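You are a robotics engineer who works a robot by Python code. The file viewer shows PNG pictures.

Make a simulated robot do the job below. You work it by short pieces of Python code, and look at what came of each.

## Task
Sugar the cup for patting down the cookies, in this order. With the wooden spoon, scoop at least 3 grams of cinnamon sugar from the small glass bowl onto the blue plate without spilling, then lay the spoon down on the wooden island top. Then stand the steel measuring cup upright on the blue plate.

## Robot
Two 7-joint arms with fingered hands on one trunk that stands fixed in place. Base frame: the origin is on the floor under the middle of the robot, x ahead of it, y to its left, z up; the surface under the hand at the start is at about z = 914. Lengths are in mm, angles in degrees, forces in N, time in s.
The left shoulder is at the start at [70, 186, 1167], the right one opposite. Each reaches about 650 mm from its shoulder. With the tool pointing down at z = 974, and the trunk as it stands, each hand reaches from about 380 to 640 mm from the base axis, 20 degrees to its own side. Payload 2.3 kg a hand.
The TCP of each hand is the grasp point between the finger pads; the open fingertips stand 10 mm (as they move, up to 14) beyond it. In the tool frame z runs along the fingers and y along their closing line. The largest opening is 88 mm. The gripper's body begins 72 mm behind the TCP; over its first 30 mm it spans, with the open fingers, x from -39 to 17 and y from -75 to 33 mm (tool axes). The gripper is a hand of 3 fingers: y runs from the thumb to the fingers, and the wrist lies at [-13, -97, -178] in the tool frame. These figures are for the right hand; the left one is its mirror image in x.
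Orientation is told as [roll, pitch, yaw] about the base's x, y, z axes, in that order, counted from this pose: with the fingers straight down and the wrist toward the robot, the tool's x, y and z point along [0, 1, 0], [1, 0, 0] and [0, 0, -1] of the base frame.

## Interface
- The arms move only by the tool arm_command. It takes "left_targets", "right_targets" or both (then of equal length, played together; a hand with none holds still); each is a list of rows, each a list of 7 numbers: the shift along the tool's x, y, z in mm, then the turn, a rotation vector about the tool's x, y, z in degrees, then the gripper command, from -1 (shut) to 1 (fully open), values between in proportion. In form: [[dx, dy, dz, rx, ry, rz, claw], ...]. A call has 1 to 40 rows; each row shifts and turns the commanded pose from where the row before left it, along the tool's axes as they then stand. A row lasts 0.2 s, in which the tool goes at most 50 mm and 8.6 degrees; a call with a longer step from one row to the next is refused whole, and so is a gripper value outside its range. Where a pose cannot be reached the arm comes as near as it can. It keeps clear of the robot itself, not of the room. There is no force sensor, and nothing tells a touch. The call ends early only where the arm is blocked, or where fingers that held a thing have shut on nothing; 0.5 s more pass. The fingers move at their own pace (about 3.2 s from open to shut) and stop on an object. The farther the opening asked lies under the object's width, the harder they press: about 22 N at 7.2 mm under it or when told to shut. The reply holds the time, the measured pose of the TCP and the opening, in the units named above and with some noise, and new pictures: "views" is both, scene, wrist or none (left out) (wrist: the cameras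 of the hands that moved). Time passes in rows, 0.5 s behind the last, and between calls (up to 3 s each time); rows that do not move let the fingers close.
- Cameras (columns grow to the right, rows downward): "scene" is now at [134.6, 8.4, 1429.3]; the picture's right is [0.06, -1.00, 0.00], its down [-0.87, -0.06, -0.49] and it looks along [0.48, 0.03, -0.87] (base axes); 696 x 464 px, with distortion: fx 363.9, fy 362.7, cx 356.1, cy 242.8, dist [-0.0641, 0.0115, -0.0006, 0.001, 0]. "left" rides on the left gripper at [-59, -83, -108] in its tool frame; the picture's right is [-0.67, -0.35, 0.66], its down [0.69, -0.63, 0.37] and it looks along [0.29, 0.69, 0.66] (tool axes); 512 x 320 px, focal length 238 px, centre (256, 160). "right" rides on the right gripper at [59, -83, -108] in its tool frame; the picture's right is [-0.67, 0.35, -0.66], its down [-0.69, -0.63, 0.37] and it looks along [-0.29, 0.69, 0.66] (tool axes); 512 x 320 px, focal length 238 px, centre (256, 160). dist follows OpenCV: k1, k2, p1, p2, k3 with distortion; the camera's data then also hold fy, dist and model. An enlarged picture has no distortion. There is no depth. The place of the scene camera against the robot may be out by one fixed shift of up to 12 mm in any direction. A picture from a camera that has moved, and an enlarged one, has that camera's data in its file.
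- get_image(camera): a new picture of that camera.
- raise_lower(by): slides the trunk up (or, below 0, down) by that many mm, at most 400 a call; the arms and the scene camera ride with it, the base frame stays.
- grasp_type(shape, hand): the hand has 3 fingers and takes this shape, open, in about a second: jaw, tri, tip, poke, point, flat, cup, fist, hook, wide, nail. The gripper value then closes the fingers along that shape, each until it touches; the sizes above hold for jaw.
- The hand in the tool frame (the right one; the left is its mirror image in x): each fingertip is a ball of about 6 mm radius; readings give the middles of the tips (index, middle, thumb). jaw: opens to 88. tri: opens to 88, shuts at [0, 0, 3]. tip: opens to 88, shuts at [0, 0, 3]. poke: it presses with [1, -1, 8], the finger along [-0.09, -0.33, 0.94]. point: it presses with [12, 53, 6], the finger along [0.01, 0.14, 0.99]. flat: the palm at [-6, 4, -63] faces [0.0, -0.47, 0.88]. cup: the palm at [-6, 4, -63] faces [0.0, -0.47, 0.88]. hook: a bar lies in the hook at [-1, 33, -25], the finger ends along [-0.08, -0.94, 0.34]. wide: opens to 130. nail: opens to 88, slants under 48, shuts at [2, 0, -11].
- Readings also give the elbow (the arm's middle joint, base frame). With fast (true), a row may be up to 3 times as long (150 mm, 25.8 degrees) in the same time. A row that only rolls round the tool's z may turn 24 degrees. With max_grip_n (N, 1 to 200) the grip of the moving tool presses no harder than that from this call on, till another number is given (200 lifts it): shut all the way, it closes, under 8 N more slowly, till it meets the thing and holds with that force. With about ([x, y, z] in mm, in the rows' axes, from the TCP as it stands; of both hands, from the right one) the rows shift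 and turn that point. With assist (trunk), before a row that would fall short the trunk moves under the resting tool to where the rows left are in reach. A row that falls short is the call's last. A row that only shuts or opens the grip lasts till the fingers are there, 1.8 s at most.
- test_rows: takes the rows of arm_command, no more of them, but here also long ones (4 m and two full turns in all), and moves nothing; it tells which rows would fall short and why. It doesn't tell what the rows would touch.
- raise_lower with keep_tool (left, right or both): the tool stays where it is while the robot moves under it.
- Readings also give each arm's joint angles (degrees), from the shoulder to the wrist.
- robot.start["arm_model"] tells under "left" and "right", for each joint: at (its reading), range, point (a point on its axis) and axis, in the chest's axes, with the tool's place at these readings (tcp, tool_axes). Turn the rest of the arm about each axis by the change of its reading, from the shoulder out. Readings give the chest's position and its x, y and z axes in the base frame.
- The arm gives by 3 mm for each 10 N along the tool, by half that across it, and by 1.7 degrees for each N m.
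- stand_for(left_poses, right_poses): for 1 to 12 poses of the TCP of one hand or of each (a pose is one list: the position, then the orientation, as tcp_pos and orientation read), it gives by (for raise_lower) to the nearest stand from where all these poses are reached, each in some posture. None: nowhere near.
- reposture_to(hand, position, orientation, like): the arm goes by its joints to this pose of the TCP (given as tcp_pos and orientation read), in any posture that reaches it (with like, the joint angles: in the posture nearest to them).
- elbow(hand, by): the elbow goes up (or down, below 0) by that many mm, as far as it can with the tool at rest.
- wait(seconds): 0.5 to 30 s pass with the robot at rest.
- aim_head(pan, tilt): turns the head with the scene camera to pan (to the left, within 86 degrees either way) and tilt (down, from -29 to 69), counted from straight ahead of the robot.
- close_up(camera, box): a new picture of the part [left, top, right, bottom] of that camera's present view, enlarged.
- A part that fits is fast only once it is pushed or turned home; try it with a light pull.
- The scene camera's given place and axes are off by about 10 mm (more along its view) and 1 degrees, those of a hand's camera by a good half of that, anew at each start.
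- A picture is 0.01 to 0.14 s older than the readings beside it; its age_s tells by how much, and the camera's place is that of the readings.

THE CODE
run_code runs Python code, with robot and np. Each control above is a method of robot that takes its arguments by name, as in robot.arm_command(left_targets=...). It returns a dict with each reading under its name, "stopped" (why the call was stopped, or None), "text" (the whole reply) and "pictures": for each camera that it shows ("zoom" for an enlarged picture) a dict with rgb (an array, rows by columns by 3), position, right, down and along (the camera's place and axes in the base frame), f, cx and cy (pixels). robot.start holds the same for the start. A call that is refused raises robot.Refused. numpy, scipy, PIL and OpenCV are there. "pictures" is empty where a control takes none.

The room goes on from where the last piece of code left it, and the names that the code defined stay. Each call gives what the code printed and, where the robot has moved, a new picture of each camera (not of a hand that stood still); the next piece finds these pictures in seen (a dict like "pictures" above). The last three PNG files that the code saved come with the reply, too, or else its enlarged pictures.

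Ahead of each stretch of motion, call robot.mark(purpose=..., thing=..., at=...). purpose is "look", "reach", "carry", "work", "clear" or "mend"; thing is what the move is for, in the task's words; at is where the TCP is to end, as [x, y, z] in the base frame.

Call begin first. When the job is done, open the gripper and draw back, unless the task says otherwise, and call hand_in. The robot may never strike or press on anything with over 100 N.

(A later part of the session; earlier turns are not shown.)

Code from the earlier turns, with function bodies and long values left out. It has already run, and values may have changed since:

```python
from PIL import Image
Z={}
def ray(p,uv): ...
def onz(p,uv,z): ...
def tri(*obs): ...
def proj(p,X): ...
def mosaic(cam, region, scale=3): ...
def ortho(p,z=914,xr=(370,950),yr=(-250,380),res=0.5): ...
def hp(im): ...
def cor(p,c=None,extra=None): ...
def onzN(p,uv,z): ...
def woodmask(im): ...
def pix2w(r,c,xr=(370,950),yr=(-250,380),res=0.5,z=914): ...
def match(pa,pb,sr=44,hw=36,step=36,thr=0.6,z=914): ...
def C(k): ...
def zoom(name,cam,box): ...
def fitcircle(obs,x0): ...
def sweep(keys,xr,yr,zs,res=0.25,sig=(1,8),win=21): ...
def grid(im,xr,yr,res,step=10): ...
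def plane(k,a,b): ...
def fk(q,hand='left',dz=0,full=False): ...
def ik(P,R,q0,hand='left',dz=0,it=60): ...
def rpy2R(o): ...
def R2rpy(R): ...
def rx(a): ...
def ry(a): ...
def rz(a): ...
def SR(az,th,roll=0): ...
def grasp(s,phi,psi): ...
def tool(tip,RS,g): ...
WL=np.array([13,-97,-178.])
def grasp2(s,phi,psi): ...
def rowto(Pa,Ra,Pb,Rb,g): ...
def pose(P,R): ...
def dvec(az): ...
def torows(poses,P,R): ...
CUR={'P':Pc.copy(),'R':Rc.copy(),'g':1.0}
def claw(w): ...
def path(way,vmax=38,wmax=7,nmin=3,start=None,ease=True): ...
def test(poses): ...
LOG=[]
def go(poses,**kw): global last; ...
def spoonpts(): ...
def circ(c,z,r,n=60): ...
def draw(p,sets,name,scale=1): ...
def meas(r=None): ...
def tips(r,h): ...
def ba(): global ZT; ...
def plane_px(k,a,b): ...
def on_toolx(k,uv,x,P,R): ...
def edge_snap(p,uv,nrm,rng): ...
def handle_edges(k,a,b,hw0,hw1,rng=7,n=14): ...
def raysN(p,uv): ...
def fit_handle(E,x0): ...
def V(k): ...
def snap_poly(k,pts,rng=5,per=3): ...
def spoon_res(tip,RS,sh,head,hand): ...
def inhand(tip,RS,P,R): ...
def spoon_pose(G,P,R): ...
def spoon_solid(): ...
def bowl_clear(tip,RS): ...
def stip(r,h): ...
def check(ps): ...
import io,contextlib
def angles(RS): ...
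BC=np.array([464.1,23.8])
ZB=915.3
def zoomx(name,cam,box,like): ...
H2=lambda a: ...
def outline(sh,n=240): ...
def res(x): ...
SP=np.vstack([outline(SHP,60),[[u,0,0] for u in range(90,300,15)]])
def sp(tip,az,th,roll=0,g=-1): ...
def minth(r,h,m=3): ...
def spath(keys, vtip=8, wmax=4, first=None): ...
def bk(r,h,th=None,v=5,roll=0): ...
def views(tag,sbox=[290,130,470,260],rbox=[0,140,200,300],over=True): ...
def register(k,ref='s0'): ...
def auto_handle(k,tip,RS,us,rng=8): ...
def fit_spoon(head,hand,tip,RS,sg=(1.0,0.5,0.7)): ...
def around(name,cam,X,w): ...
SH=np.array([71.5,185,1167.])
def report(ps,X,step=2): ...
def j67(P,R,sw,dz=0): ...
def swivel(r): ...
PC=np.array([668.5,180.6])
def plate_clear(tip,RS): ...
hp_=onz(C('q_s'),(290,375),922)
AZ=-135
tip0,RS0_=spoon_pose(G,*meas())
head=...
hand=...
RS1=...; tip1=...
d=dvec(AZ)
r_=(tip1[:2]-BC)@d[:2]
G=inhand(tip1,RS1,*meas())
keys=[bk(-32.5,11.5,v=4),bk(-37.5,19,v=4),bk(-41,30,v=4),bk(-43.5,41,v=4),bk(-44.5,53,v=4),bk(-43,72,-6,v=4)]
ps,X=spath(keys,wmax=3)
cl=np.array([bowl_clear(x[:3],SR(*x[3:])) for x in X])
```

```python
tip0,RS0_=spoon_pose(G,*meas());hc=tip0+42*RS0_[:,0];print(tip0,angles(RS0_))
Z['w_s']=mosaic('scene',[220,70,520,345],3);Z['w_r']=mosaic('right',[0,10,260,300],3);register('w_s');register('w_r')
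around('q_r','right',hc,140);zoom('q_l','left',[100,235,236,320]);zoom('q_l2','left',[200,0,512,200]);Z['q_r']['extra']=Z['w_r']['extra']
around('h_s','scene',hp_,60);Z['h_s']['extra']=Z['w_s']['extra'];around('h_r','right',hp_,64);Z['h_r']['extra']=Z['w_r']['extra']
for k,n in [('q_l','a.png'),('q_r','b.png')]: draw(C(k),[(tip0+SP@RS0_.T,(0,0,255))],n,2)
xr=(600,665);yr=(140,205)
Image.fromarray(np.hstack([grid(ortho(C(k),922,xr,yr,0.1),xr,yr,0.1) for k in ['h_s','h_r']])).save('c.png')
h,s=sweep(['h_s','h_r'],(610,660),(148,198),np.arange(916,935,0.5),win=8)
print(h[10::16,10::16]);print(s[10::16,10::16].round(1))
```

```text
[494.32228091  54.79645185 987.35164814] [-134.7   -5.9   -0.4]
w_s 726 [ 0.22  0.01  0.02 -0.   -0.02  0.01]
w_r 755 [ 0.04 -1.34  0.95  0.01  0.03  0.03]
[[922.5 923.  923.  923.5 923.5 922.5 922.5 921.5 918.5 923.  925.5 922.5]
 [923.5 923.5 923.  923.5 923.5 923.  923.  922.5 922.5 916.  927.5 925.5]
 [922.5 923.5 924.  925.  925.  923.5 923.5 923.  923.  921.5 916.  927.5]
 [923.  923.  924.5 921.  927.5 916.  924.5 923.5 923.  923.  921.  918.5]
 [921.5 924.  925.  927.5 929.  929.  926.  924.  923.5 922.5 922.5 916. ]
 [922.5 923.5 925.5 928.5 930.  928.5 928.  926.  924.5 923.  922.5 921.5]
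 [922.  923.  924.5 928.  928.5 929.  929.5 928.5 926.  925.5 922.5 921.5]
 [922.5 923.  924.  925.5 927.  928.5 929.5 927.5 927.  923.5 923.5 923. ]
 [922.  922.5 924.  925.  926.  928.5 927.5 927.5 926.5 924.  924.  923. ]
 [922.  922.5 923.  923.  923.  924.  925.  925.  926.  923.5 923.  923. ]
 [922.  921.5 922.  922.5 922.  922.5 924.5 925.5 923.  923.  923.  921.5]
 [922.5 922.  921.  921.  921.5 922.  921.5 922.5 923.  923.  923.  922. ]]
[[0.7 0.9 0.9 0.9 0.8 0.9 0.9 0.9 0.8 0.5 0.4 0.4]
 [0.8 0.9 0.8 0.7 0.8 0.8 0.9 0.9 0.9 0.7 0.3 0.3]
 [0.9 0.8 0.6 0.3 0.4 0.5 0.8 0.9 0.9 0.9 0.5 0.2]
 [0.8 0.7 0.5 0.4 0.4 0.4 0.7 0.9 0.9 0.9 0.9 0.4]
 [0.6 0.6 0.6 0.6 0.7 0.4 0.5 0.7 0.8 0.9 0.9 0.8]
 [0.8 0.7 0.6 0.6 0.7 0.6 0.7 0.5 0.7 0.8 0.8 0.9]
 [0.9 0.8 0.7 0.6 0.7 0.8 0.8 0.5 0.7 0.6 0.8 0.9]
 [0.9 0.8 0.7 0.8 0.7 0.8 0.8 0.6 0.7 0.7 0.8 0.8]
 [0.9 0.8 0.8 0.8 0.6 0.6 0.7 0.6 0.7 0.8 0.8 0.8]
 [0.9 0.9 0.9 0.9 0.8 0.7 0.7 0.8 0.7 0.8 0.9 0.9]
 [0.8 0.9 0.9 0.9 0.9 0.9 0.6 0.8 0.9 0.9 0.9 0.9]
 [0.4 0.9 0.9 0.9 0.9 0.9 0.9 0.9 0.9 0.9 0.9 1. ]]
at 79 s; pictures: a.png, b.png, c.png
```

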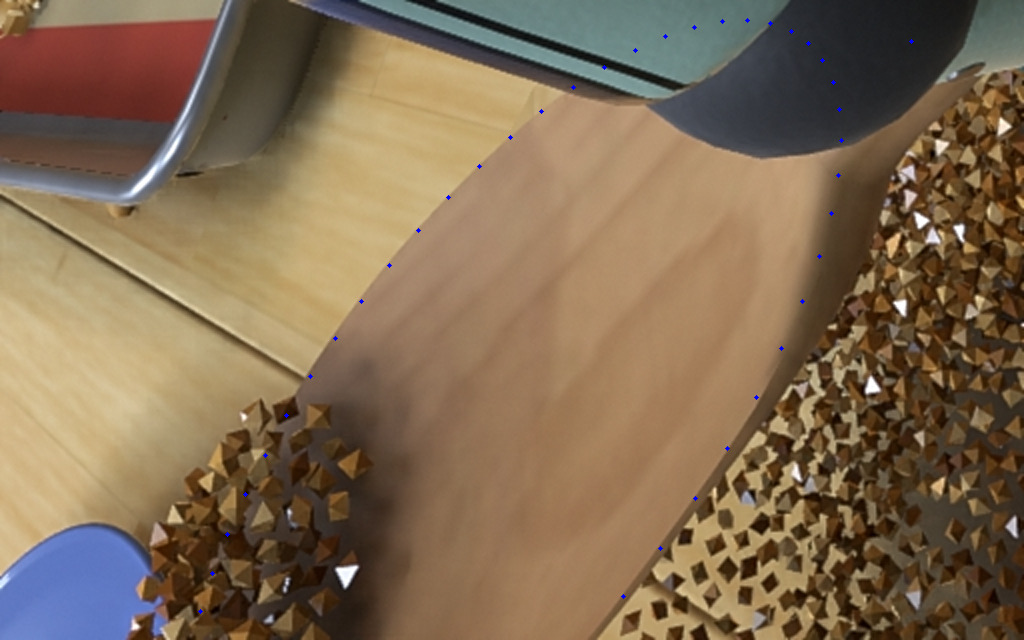

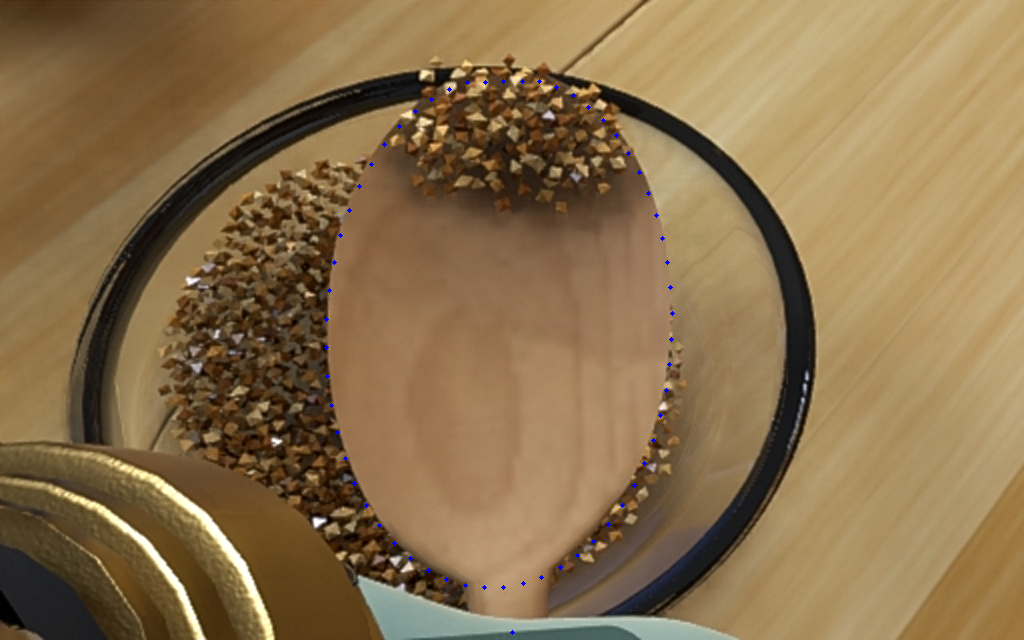

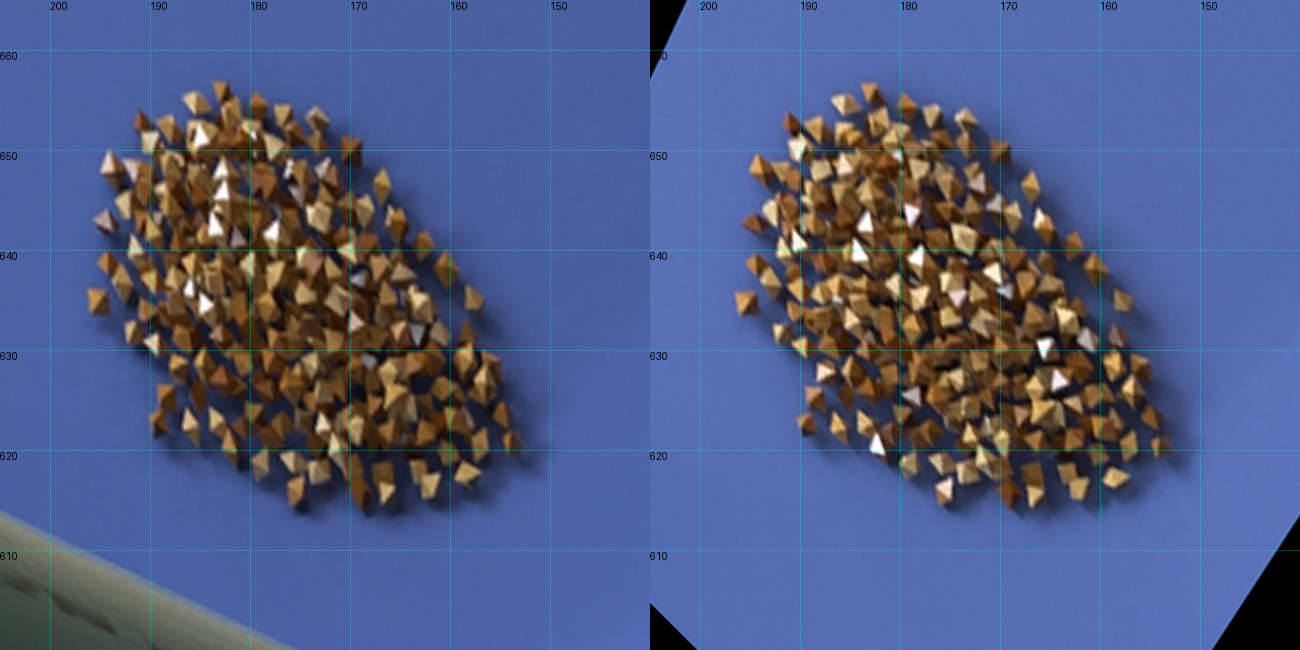

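```python
head=[('q_l',snap_poly('q_l',H2([(555,100),(470,172),(385,270),(315,372)]),3)),('q_l',snap_poly('q_l',H2([(595,630),(665,540),(735,435),(790,315)]),3)),
('q_r',snap_poly('q_r',H2([(375,152),(345,205),(328,300),(338,410),(375,500),(430,565)]),3)),('q_r',snap_poly('q_r',H2([(645,175),(664,240),(671,330),(655,430),(620,505),(575,555)]),3))]
hand=[auto_handle('w_s',tip0,RS0_,[160,280],6),auto_handle('q_l2',tip0,RS0_,[145,250],12)]
with contextlib.redirect_stdout(io.StringIO()): tip1,RS1=fit_spoon(head,hand,tip0,RS0_)
print(tip1,angles(RS1));G=inhand(tip1,RS1,*meas());print('wrist in spoon frame',G[0]+G[1]@WL)
OFF=CUR['P']-meas()[0];ROFF=CUR['R']@meas()[1].T
kc=[(491,51,1012,-133,-12,0,6),(535,98,1020,-116,-12,1,13),(590,160,1010,-100,-11,2,13),(619,190,972,-95,-5,4,10)]
ps,X=spath(kc,wmax=3.2)
kd=[(628,194,944,-91,7,11,6),(639,195,932,-85,26,19,6),(645,193,930,-81,46,24,6),(652,184,938,-79,60,26,6)]
ps2,X2=spath(kd,wmax=4.2,first=X[-1]);ok=test(ps[1::2]+ps2)
for (P,R,g),x in list(zip(ps+ps2,np.vstack([X,X2])))[::4]: print(x.round(),P.round(),np.linalg.norm(P+R@WL-SH).round(),[j67(P,R,sw) for sw in (60,40,20,0)])
if test(ps) and ok and np.linalg.norm(tip1-tip0)<6:
    robot.mark(purpose='carry',thing='cinnamon sugar on the wooden spoon, to the blue plate',at=[float(v) for v in ps[-1][0].round()]);go(ps)
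```

```text
[495.36677589  55.17262072 987.1763475 ] [-135.3   -5.7    0.1]
handle at tool x=0 [ 0.   -3.67  1.96] s 122.9 dir [-0.992  0.083  0.09 ] tip [121.9 -13.9  -9.1] normal [-0.081  0.098 -0.992]
wrist in spoon frame [  86.06003905 -107.65853781  168.28786113]
34 rows: every row is in reach
[ 495.   55.  989. -135.   -6.    0.] [410. -32. 978.] 301.0 [(10, -75), (23, -115), (38, -130), (53, -141)]
[ 491.   51. 1010. -134.  -12.    0.] [410. -37. 987.] 296.0 [(18, -88), (32, -111), (46, -125), (60, -136)]
[ 513.   74. 1018. -124.  -12.    1.] [449. -26. 995.] 320.0 [(21, -98), (35, -112), (49, -123), (63, -133)]
[ 550.  115. 1019. -111.  -12.    1.] [510.   3. 996.] 359.0 [(24, -111), (37, -118), (50, -125), (62, -134)]
[ 584.  154. 1012. -101.  -11.    2.] [564.  37. 990.] 397.0 [(26, -127), (37, -127), (47, -131), (57, -138)]
[608. 179. 994. -96.  -9.   3.] [597.  59. 978.] 421.0 [(25, -140), (33, -137), (42, -139), (49, -143)]
[619. 190. 972. -95.  -5.   4.] [612.  70. 964.] 430.0 [(22, -150), (29, -144), (36, -144), (42, -148)]
[623. 193. 955. -93.   1.   8.] [620.  72. 959.] 428.0 [(14, -142), (21, -135), (29, -137), (36, -142)]
[631. 194. 939. -89.  12.  13.] [635.  77. 967.] 426.0 [(4, -91), (11, -107), (19, -118), (25, -128)]
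[639. 195. 932. -85.  26.  19.] [651.  89. 989.] 423.0 [(12, -338), (10, -23), (12, -67), (16, -96)]
[644. 194. 930. -82.  42.  23.] [ 659.  108. 1014.] 419.0 [(23, -320), (19, -342), (15, -10), (13, -46)]
[650. 187. 935. -79.  57.  26.] [ 664.  126. 1040.] 418.0 [(31, -306), (26, -321), (21, -339), (16, -2)]
25 rows: every row is in reach
t: 84.5
left_tcp_pos: [612.8, 67.2, 963.5]
left_orientation: [0.9, -9.4, -11.0]
left_finger_gap: 7.1
left_shape: jaw
left_fingertips: [[-5.4, 8.8, 3.1], [8.7, 6.7, 3.4], [-0.6, -11.9, 2.7]]
left_joint angles: [99.8, 1.7, 40.8, 42.5, 106.0, 25.4, -142.3]
left_elbow: [299.9, 179.2, 1190.4]
right_tcp_pos: [452.4, -39.6, 1218.9]
right_orientation: [-0.1, 0.0, -0.1]
right_finger_gap: 87.7
right_shape: jaw
right_fingertips: [[4.5, 49.0, 1.3], [-8.2, 50.2, 3.3], [-0.1, -49.6, 1.4]]
right_joint angles: [163.1, -10.4, 21.2, 70.0, -13.5, -56.8, 28.3]
right_elbow: [153.3, -136.9, 1375.0]
left joints allow a turn about the tool's z of: [0.0, -30.0]
trunk travel left (down, up): [-725.0, 115.0]
chest position: [7.9, 0.4, 1167.0]
chest axes: [[1.0, 0.0, -0.0059], [0.0, 1.0, -0.0005], [0.0059, 0.0005, 1.0]]
head pan, tilt: [3.7, 60.7]
stopped None aim [611.7, 69.7, 963.6, 0.6, -9.4, -10.8]
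at 85 s; pictures: scene, left
```

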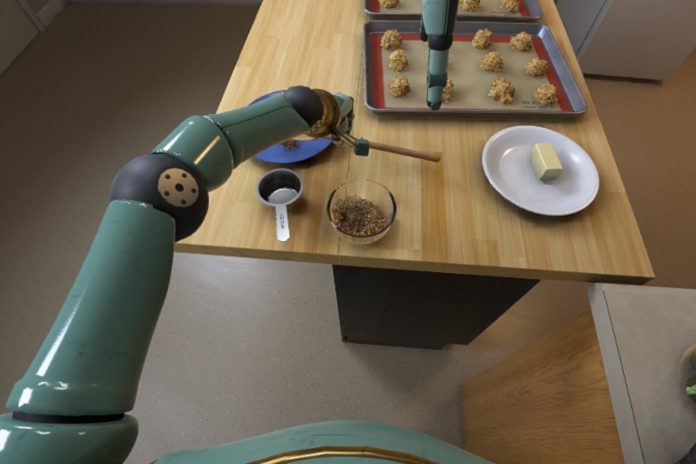

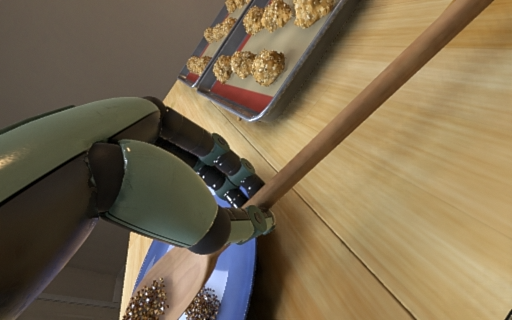

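```python
OFF=CUR['P']-meas()[0];ROFF=CUR['R']@meas()[1].T
kd=[(629,192,946,-90,8,11,6),(644,196,933,-84,27,19,6),(651,195,931,-80,46,23,6),(657,187,939,-78,61,25,6)]
ps,X=spath(kd,wmax=4.2);ps+=[ps[-1]]
print([round(np.linalg.norm(P+R@WL-SH)) for P,R,g in ps])
robot.mark(purpose='work',thing='cinnamon sugar onto the blue plate',at=[float(v) for v in ps[-1][0].round()])
if test(ps): go(ps)
```

```text
[429, 429, 429, 428, 428, 427, 427, 427, 427, 427, 427, 426, 425, 425, 424, 423, 423, 422, 422, 421, 421, 421]
22 rows: every row is in reach
t: 90.4
left_tcp_pos: [668.5, 132.1, 1049.8]
left_orientation: [-69.2, -18.5, 37.7]
left_finger_gap: 7.1
left_shape: jaw
left_fingertips: [[-5.4, 8.8, 3.1], [8.7, 6.7, 3.4], [1.3, -12.0, 1.9]]
left_joint angles: [101.7, 3.3, 2.1, 53.0, 158.3, -38.5, -103.8]
left_elbow: [299.1, 197.9, 1191.8]
right_tcp_pos: [453.5, -37.9, 1220.1]
right_orientation: [-0.1, 0.0, -0.1]
right_finger_gap: 87.7
right_shape: jaw
right_fingertips: [[4.5, 49.0, 1.3], [-8.2, 50.2, 3.3], [-0.1, -49.6, 1.4]]
right_joint angles: [163.1, -10.4, 21.2, 70.1, -13.5, -56.7, 28.3]
right_elbow: [153.3, -136.9, 1375.0]
left joints allow a turn about the tool's z of: [20.0, -70.0]
trunk travel left (down, up): [-725.0, 115.0]
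chest position: [6.6, 0.2, 1167.3]
chest axes: [[1.0, 0.0, -0.0058], [0.0, 1.0, -0.001], [0.0058, 0.001, 1.0]]
head pan, tilt: [3.7, 60.7]
stopped None aim [669.7, 134.7, 1048.4, -69.3, -18.4, 37.4]
at 90 s; pictures: scene, left
```

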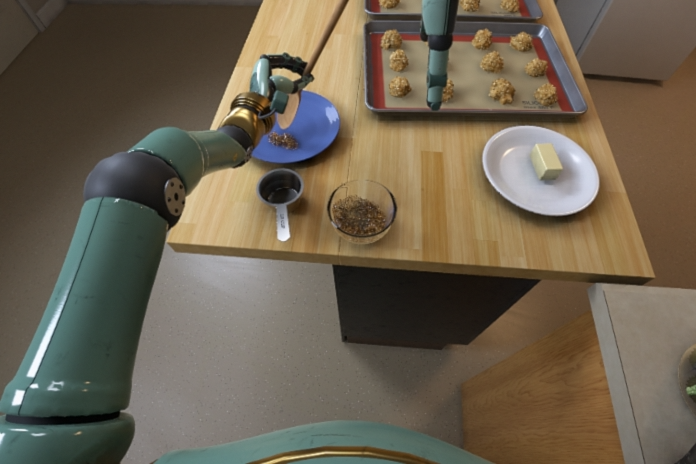

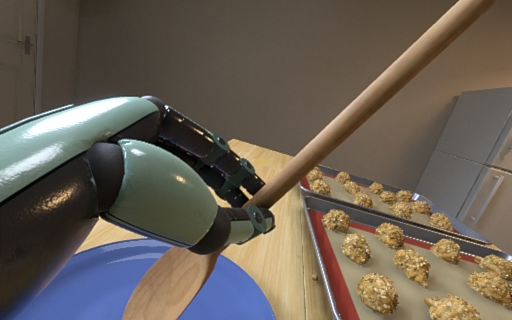

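```python
tip0,RS0_=spoon_pose(G,*meas());print(tip0,angles(RS0_))
Z['q_s']=mosaic('scene',[160,50,440,270],4);Z['q_r']=mosaic('right',[0,10,220,280],4);Z['q_l']=mosaic('left',[0,0,512,320],2)
for k in ['q_s','q_r','q_l']: register(k)
for k,n in [('q_l','a.png'),('q_s','b.png'),('q_r','c.png')]: draw(C(k),[(tip0+SP[::3]@RS0_.T,(255,0,0))],n,1)
```

```text
[654.22463274 186.49678032 940.32951288] [-77.5  61.2  24.9]
q_s 598 [-0.18 -0.09 -0.12 -0.01  0.01 -0.01]
q_r 525 [ 0.04 -1.68  0.02 -0.01  0.16 -0.06]
q_l 69 [ 0.01  0.43 -0.31 -0.1  -0.02 -0.02]
at 90 s; pictures: a.png, b.png, c.png
```

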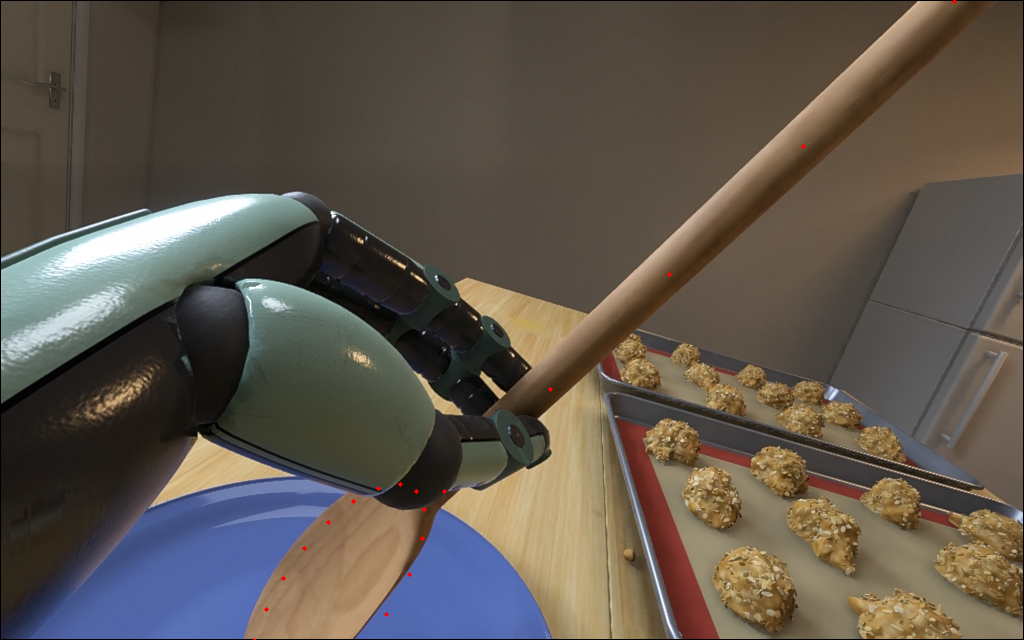

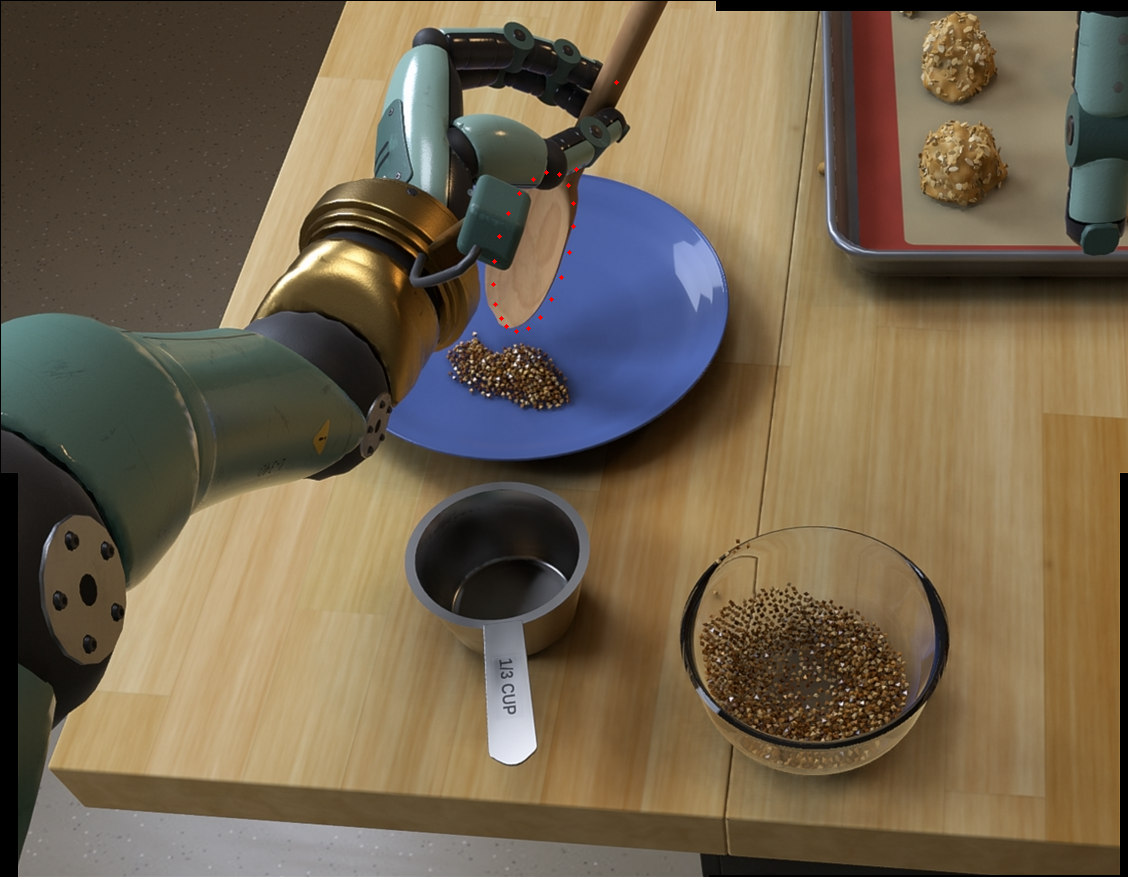

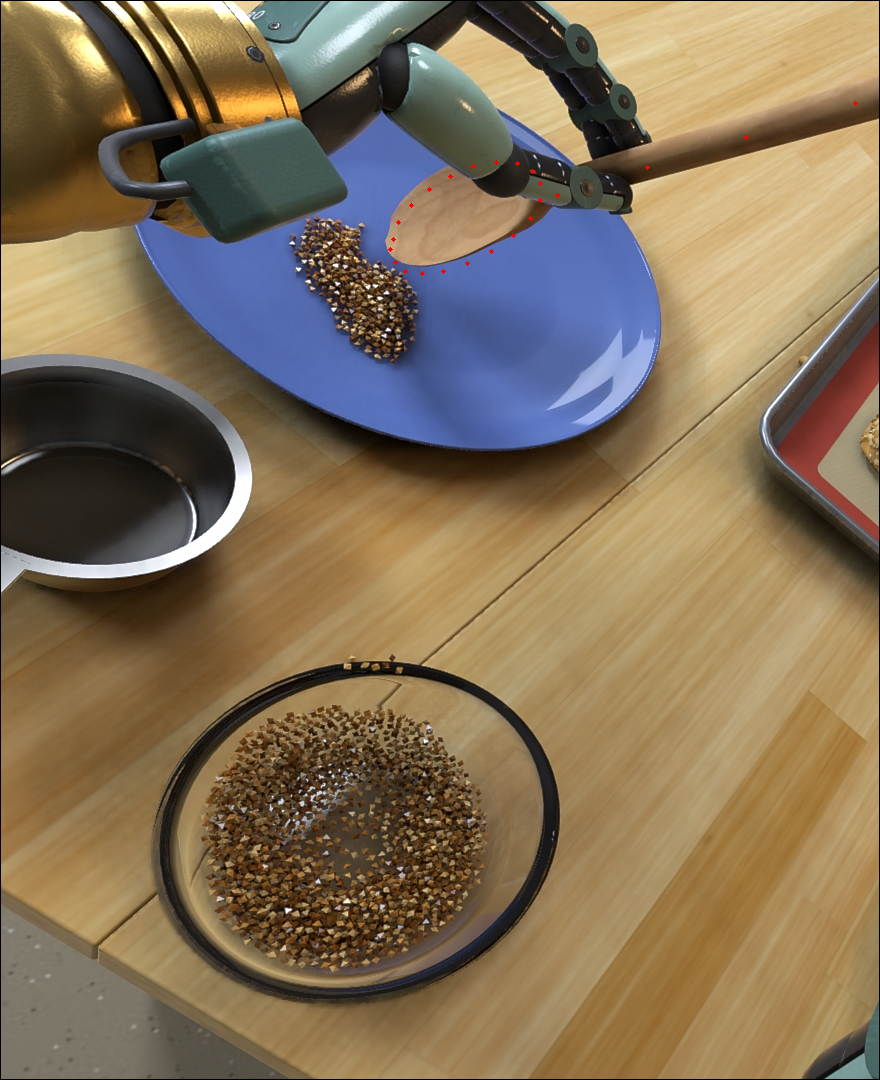

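```python
zoom('g_s','scene',[315,170,385,216]);zoom('g_r','right',[55,145,135,195]);zoom('g_s2','scene',[280,140,420,233])
```

```text
at 90 s; pictures: 478_zoom.png, 479_zoom.png, 480_zoom.png
```

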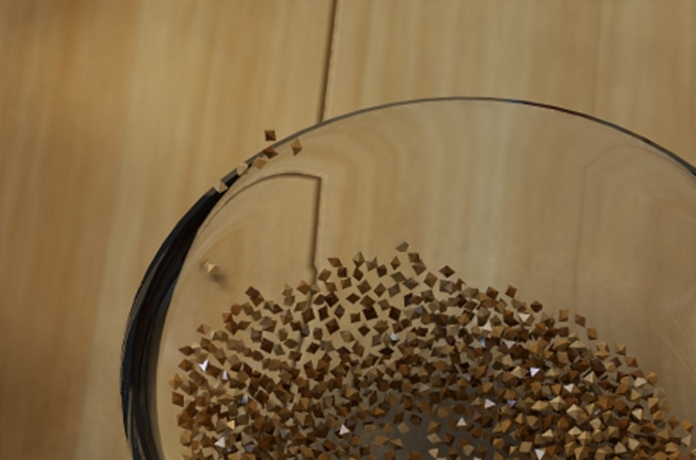

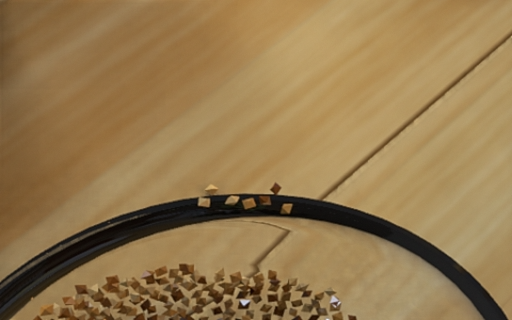

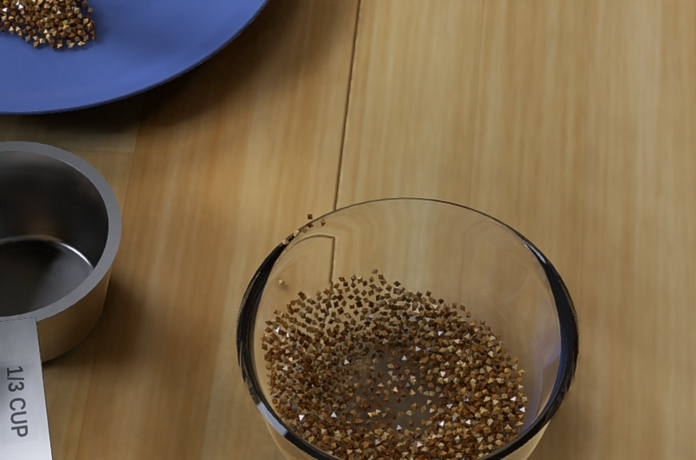

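```python
head=[('q_l',snap_poly('q_l',[(340,498),(300,535),(268,580),(250,625)],3)),('q_l',snap_poly('q_l',[(357,633),(385,597),(408,562),(420,530)],3)),
('q_r',snap_poly('q_r',[(445,169),(415,190),(392,220),(387,248),(405,263),(445,261),(490,241),(525,216)],3)),('q_s',snap_poly('q_s',[(486,275),(488,305),(502,325),(522,322),(545,293),(563,250),(570,215)],3))]
hand=[auto_handle('q_s',tip0,RS0_,[130,160],6),auto_handle('q_r',tip0,RS0_,[145,205],6),auto_handle('q_l',tip0,RS0_,[145,250],14)]
with contextlib.redirect_stdout(io.StringIO()): tip1,RS1=fit_spoon(head,hand,tip0,RS0_)
print(tip1,angles(RS1));G=inhand(tip1,RS1,*meas())
OFF=CUR['P']-meas()[0];ROFF=CUR['R']@meas()[1].T
CUPC=np.array([502.8,160.5])
def cupR(az): return rz(az)@grasp2(0,42,3)[1]
up=np.array([0,0,65.])
fut=[(np.array([535,295,975])+up,SR(1,8)@G[1],0),(np.r_[CUPC,985]+up,cupR(5),1),(np.r_[CUPC,936]+up,cupR(5),1),(np.r_[CUPC,985]+up,cupR(0),1),(np.array([665,165,975])+up,cupR(-40),1),(np.array([665,165,941])+up,cupR(-40),1)]
cands={'direct':[(635,200,975,-72,48,20,20),(520,265,995,-35,22,8,24),(416,298,1000,1.5,2,-2,22)],
'flat':[(635,200,965,-78,40,16,20),(580,235,985,-62,18,6,24),(470,285,1000,-20,5,0,24),(416,298,1000,1.5,2,-2,22)],
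'flat2':[(635,200,960,-82,35,16,20),(600,220,975,-78,12,6,24),(480,280,1000,-25,4,0,24),(416,298,1000,1.5,2,-2,22)]}
for nm,k in cands.items():
    ps,X=spath(k,wmax=7);print(nm);test(ps);test(ps+fut)
    print([(round(np.linalg.norm(P+R@WL-SH)),j67(P,R,60)) for P,R,g in ps[::2]])
```

```text
[654.12335913 189.84851955 942.59211037] [-77.8  60.2  25.8]
handle at tool x=0 [-0.  -2.4  0.5] s 122.5 dir [-0.992  0.073  0.103] tip [121.5 -11.3 -12.1] normal [-0.097  0.087 -0.991]
direct
18 rows: left hand would fall short: row 7, 8, 9 (row 7: the arm would meet the robot's body; short by 7.0 mm and 3.0 degrees; another posture of the arm reaches the last pose; with assist the robot looks for a place from which the rows are in reach)
24 rows: left hand would fall short: row 7, 8, 9, 10, 11, 12, 13, 14, 15, 16, 17, 18, 19, 20, 21, 22, 23 (row 7: the arm would meet the robot's body; short by 7.0 mm and 3.0 degrees; another posture of the arm reaches the last pose; with assist the robot looks for a place from which the rows are in reach)
[(419, (30, -302)), (410, (23, -320)), (400, (22, -355)), (391, (29, -23)), (390, (39, -38)), (398, (48, -50)), (409, (58, -59)), (420, (67, -65)), (426, (73, -68))]
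flat
20 rows: every row is in reach
26 rows: every row is in reach
[(421, (29, -300)), (420, (20, -302)), (418, (9, -307)), (415, (9, -71)), (417, (24, -86)), (419, (36, -84)), (423, (49, -82)), (428, (60, -79)), (429, (68, -74)), (427, (74, -69))]
flat2
22 rows: every row is in reach
28 rows: every row is in reach
[(421, (29, -299)), (421, (22, -297)), (420, (11, -294)), (422, (5, -135)), (421, (17, -122)), (415, (25, -105)), (418, (37, -94)), (426, (50, -88)), (431, (61, -82)), (431, (69, -76)), (427, (74, -69))]
at 90 s; pictures: scene
```

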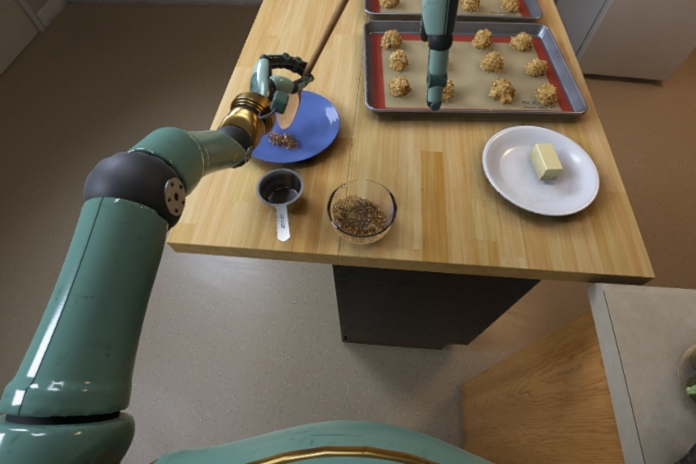

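```python
k=cands['flat2'][:-1]+[(416,300,998,1.5,2,-2,22)]
ps,X=spath(k,wmax=7)
robot.mark(purpose='carry',thing='wooden spoon, onto the wooden island top',at=[538,303,928])
if test(ps):
    go(ps)
    if last['stopped'] is None and np.linalg.norm(meas()[0]-CUR['P'])<6:
        r=robot.raise_lower(by=-58);print(r['text']);last=r;LOG.append(r);CUR['P']=CUR['P']+[0,0,-58]
```

```text
22 rows: every row is in reach
t: 95.6
left_tcp_pos: [538.7, 306.9, 1003.0]
left_orientation: [-7.7, -3.2, 87.5]
left_finger_gap: 6.6
left_shape: jaw
left_fingertips: [[-5.4, 8.8, 3.1], [10.1, 7.4, 1.9], [1.3, -12.0, 1.9]]
left_joint angles: [111.8, 11.6, 23.5, 47.7, 108.4, 72.2, -65.5]
left_elbow: [289.9, 224.3, 1229.8]
right_tcp_pos: [453.5, -37.8, 1220.1]
right_orientation: [-0.1, 0.0, -0.1]
right_finger_gap: 87.7
right_shape: jaw
right_fingertips: [[4.5, 49.0, 1.3], [-8.2, 50.2, 3.3], [-0.1, -49.6, 1.4]]
right_joint angles: [163.1, -10.3, 21.2, 70.1, -13.6, -56.7, 28.2]
right_elbow: [156.3, -138.0, 1374.9]
left joints allow a turn about the tool's z of: [80.0, 0.0]
trunk travel left (down, up): [-725.0, 115.0]
chest position: [6.7, 2.2, 1167.8]
chest axes: [[1.0, 0.0, -0.0055], [0.0, 1.0, -0.0016], [0.0055, 0.0016, 1.0]]
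head pan, tilt: [3.7, 60.7]
stopped None aim [539.6, 308.1, 1001.5, -7.7, -3.0, 87.1]
t: 96.9
left_tcp_pos: [538.3, 306.2, 944.0]
left_orientation: [-7.7, -3.3, 87.3]
left_finger_gap: 6.6
left_shape: jaw
left_fingertips: [[-5.4, 8.8, 3.1], [10.1, 7.4, 1.9], [1.3, -12.0, 1.9]]
left_joint angles: [111.9, 11.1, 22.4, 47.3, 109.6, 71.9, -65.9]
left_elbow: [286.4, 219.6, 1173.8]
right_tcp_pos: [452.6, -37.7, 1161.7]
right_orientation: [-0.1, 0.0, -0.1]
right_finger_gap: 87.7
right_shape: jaw
right_fingertips: [[4.5, 49.0, 1.3], [-8.2, 50.2, 3.3], [-0.1, -49.6, 1.4]]
right_joint angles: [163.0, -10.2, 21.4, 69.9, -13.8, -56.9, 28.4]
right_elbow: [155.1, -137.5, 1314.7]
trunk travel left (down, up): [-667.0, 173.0]
chest position: [5.1, 1.6, 1109.2]
chest axes: [[1.0, 0.0, -0.0055], [0.0, 1.0, -0.0014], [0.0055, 0.0014, 1.0]]
head pan, tilt: [3.7, 60.7]
at 97 s; pictures: scene, right, left
```

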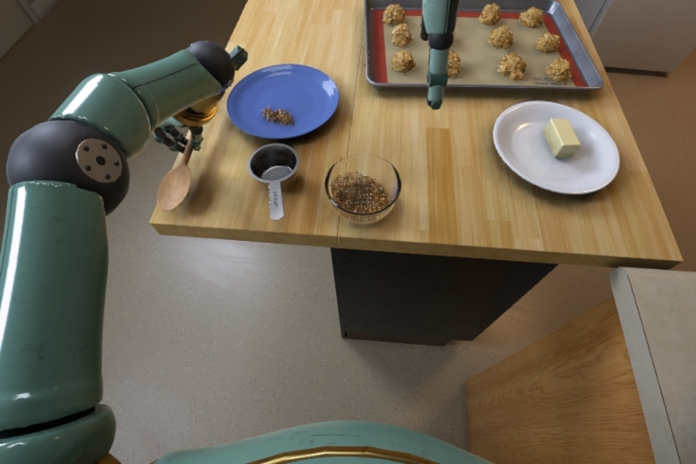

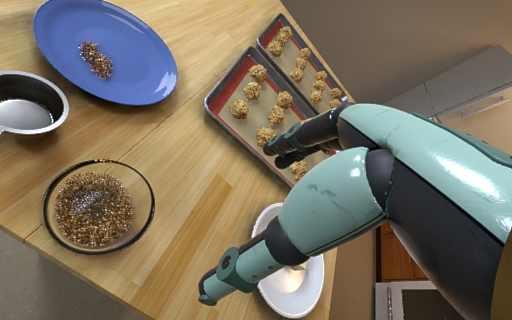

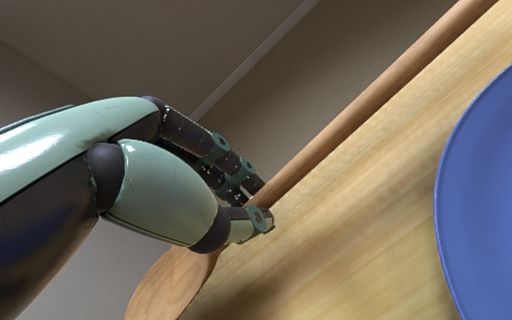

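```python
tip0,RS0_=spoon_pose(G,*meas());print(tip0,angles(RS0_),tips(last,'left'))
Z['q_s']=mosaic('scene',[140,70,380,270],4);Z['q_r']=mosaic('right',[0,0,220,180],4);Z['q_l']=mosaic('left',[0,0,512,320],2)
for k in ['q_s','q_r','q_l']: register(k)
for k,n in [('q_l','a.png'),('q_s','b.png'),('q_r','c.png')]: draw(C(k),[(tip0+SP[::2]@RS0_.T,(255,0,0))],n,1)
```

```text
[415.89447889 300.90888447 939.1006726 ] [ 1.4  2.  -1.8] [[544.48048246 314.83904823 942.1619352 ]
 [528.91325691 314.22509905 941.19521134]
 [536.70868103 294.40017239 941.25559252]]
q_s 172 [ 0.07  0.01  0.07  0.01 -0.02  0.  ]
q_r 362 [-0.46 -0.44 -0.29  0.06  0.01  0.02]
q_l 7 [ 0.47  0.21 -0.11 -0.04  0.06 -0.  ]
at 97 s; pictures: a.png, b.png, c.png
```

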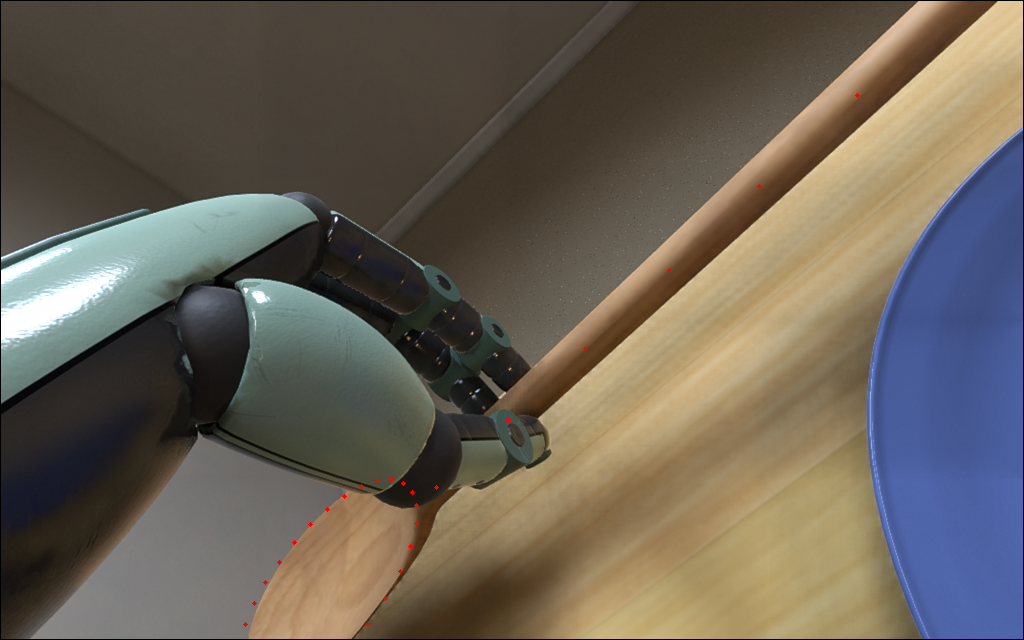

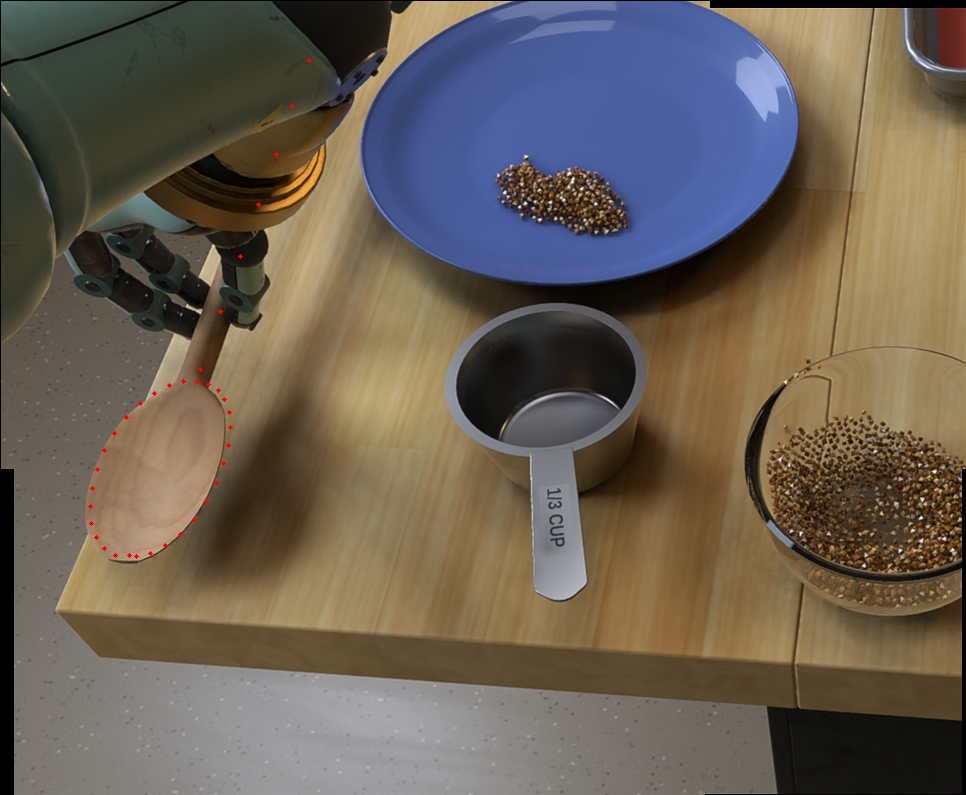

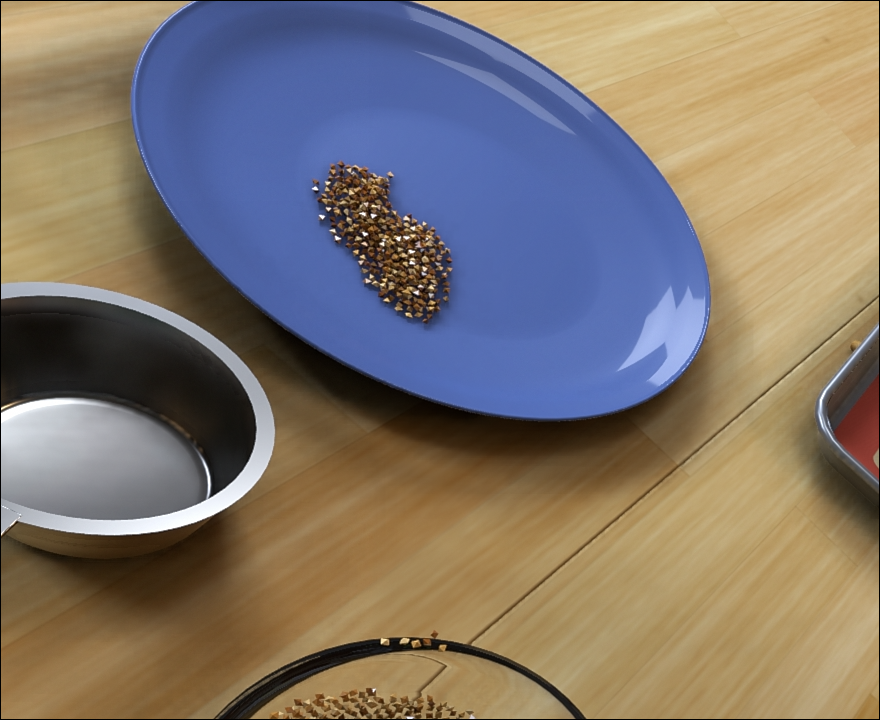

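```python
Pd=CUR['P']+[0,-4,-17];Rd=CUR['R']
ps=path([(Pd,Rd,-1)],vmax=8)
go(ps)
robot.mark(purpose='clear',thing='wooden spoon',at=[float(v) for v in (Pd+[-3,0,45]).round()])
ps=[(Pd,Rd,claw(14)),(Pd,Rd,claw(26))]+path([(Pd+[-3,0,45],Rd,claw(50))],vmax=22,start=(Pd,Rd,claw(26)))
if test(ps): go(ps)
```

```text
t: 98.0
left_tcp_pos: [540.7, 303.1, 926.2]
left_orientation: [-7.6, -3.2, 87.3]
left_finger_gap: 6.6
left_shape: jaw
left_fingertips: [[-5.4, 8.8, 3.1], [10.1, 7.4, 1.9], [1.3, -12.0, 1.9]]
left_joint angles: [109.0, 10.5, 22.4, 46.4, 109.1, 70.6, -64.3]
left_elbow: [292.1, 218.2, 1162.6]
right_tcp_pos: [452.6, -36.7, 1161.3]
right_orientation: [-0.1, 0.1, -0.1]
right_finger_gap: 87.7
right_shape: jaw
right_fingertips: [[4.5, 49.0, 1.3], [-8.2, 50.2, 3.3], [-0.1, -49.6, 1.4]]
right_joint angles: [162.9, -10.2, 21.4, 69.9, -13.9, -56.8, 28.4]
right_elbow: [153.9, -140.6, 1315.4]
left joints allow a turn about the tool's z of: [140.0, 0.0]
trunk travel left (down, up): [-667.0, 173.0]
chest position: [5.3, 1.6, 1109.3]
chest axes: [[1.0, 0.0, -0.0058], [0.0, 1.0, -0.0014], [0.0058, 0.0014, 1.0]]
head pan, tilt: [3.7, 60.7]
stopped None aim [539.6, 304.1, 926.5, -7.7, -3.0, 87.1]
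7 rows: every row is in reach
t: 101.3
left_tcp_pos: [534.8, 304.8, 971.6]
left_orientation: [-7.6, -3.2, 87.3]
left_finger_gap: 48.3
left_shape: jaw
left_fingertips: [[-5.6, 30.7, 3.7], [9.3, 31.2, 3.0], [-0.2, -30.4, 3.2]]
left_joint angles: [116.4, 11.6, 23.5, 49.5, 109.6, 74.8, -67.3]
left_elbow: [280.2, 221.0, 1189.9]
right_tcp_pos: [452.4, -36.7, 1161.3]
right_orientation: [-0.1, 0.0, -0.1]
right_finger_gap: 87.7
right_shape: jaw
right_fingertips: [[4.5, 49.0, 1.3], [-8.2, 50.2, 3.3], [-0.1, -49.6, 1.4]]
right_joint angles: [162.8, -10.2, 21.4, 69.9, -13.9, -56.8, 28.4]
right_elbow: [153.9, -140.6, 1315.4]
left joints allow a turn about the tool's z of: [80.0, -10.0]
trunk travel left (down, up): [-667.0, 173.0]
chest position: [4.9, 1.6, 1109.3]
chest axes: [[1.0, 0.0, -0.0054], [0.0, 1.0, -0.0013], [0.0054, 0.0013, 1.0]]
head pan, tilt: [3.7, 60.7]
stopped None aim [536.6, 304.1, 971.5, -7.7, -3.0, 87.1]
at 101 s; pictures: scene, left
```

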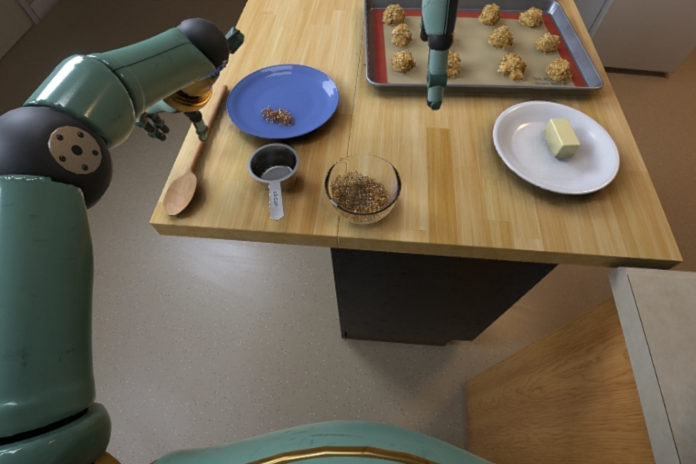

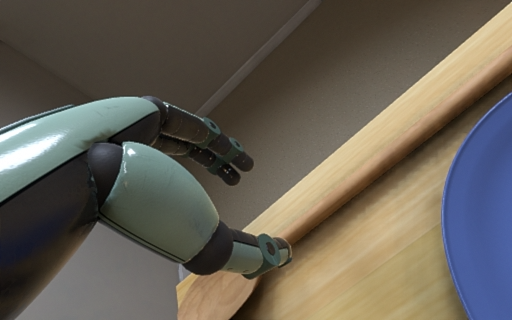

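```python
Z['q_s']=mosaic('scene',[140,50,420,250],4);Z['q_r']=mosaic('right',[0,0,220,180],4);Z['q_l']=mosaic('left',[0,0,512,320],2)
for k in ['q_s','q_r','q_l']: register(k)
xr=(390,790);yr=(60,360)
Image.fromarray(np.hstack([grid(ortho(C(k),921,xr,yr,0.4),xr,yr,0.4,20) for k in ['q_s','q_r']])).save('a.png')
around('c_s','scene',np.r_[CUPC-[15,0],945],140);Z['c_s']['extra']=Z['q_s']['extra']
draw(C('c_s'),[(circ(CUPC,953.3,38.7),(0,255,0)),(circ(CUPC,915.5,30),(255,0,0))],'b.png',2)
draw(C('q_r'),[(circ(CUPC,953.3,38.7),(0,255,0)),(circ(CUPC,915.5,30),(255,0,0)),(circ((665,165),921,30),(255,0,0)),(circ(PC,921,55),(255,255,0))],'c.png',1.3)
```

```text
q_s 385 [-0.03  0.18 -0.17  0.01 -0.01  0.  ]
q_r 359 [-1.22 -2.85 -0.04  0.09  0.02 -0.01]
q_l few 0
at 101 s; pictures: a.png, b.png, c.png
```

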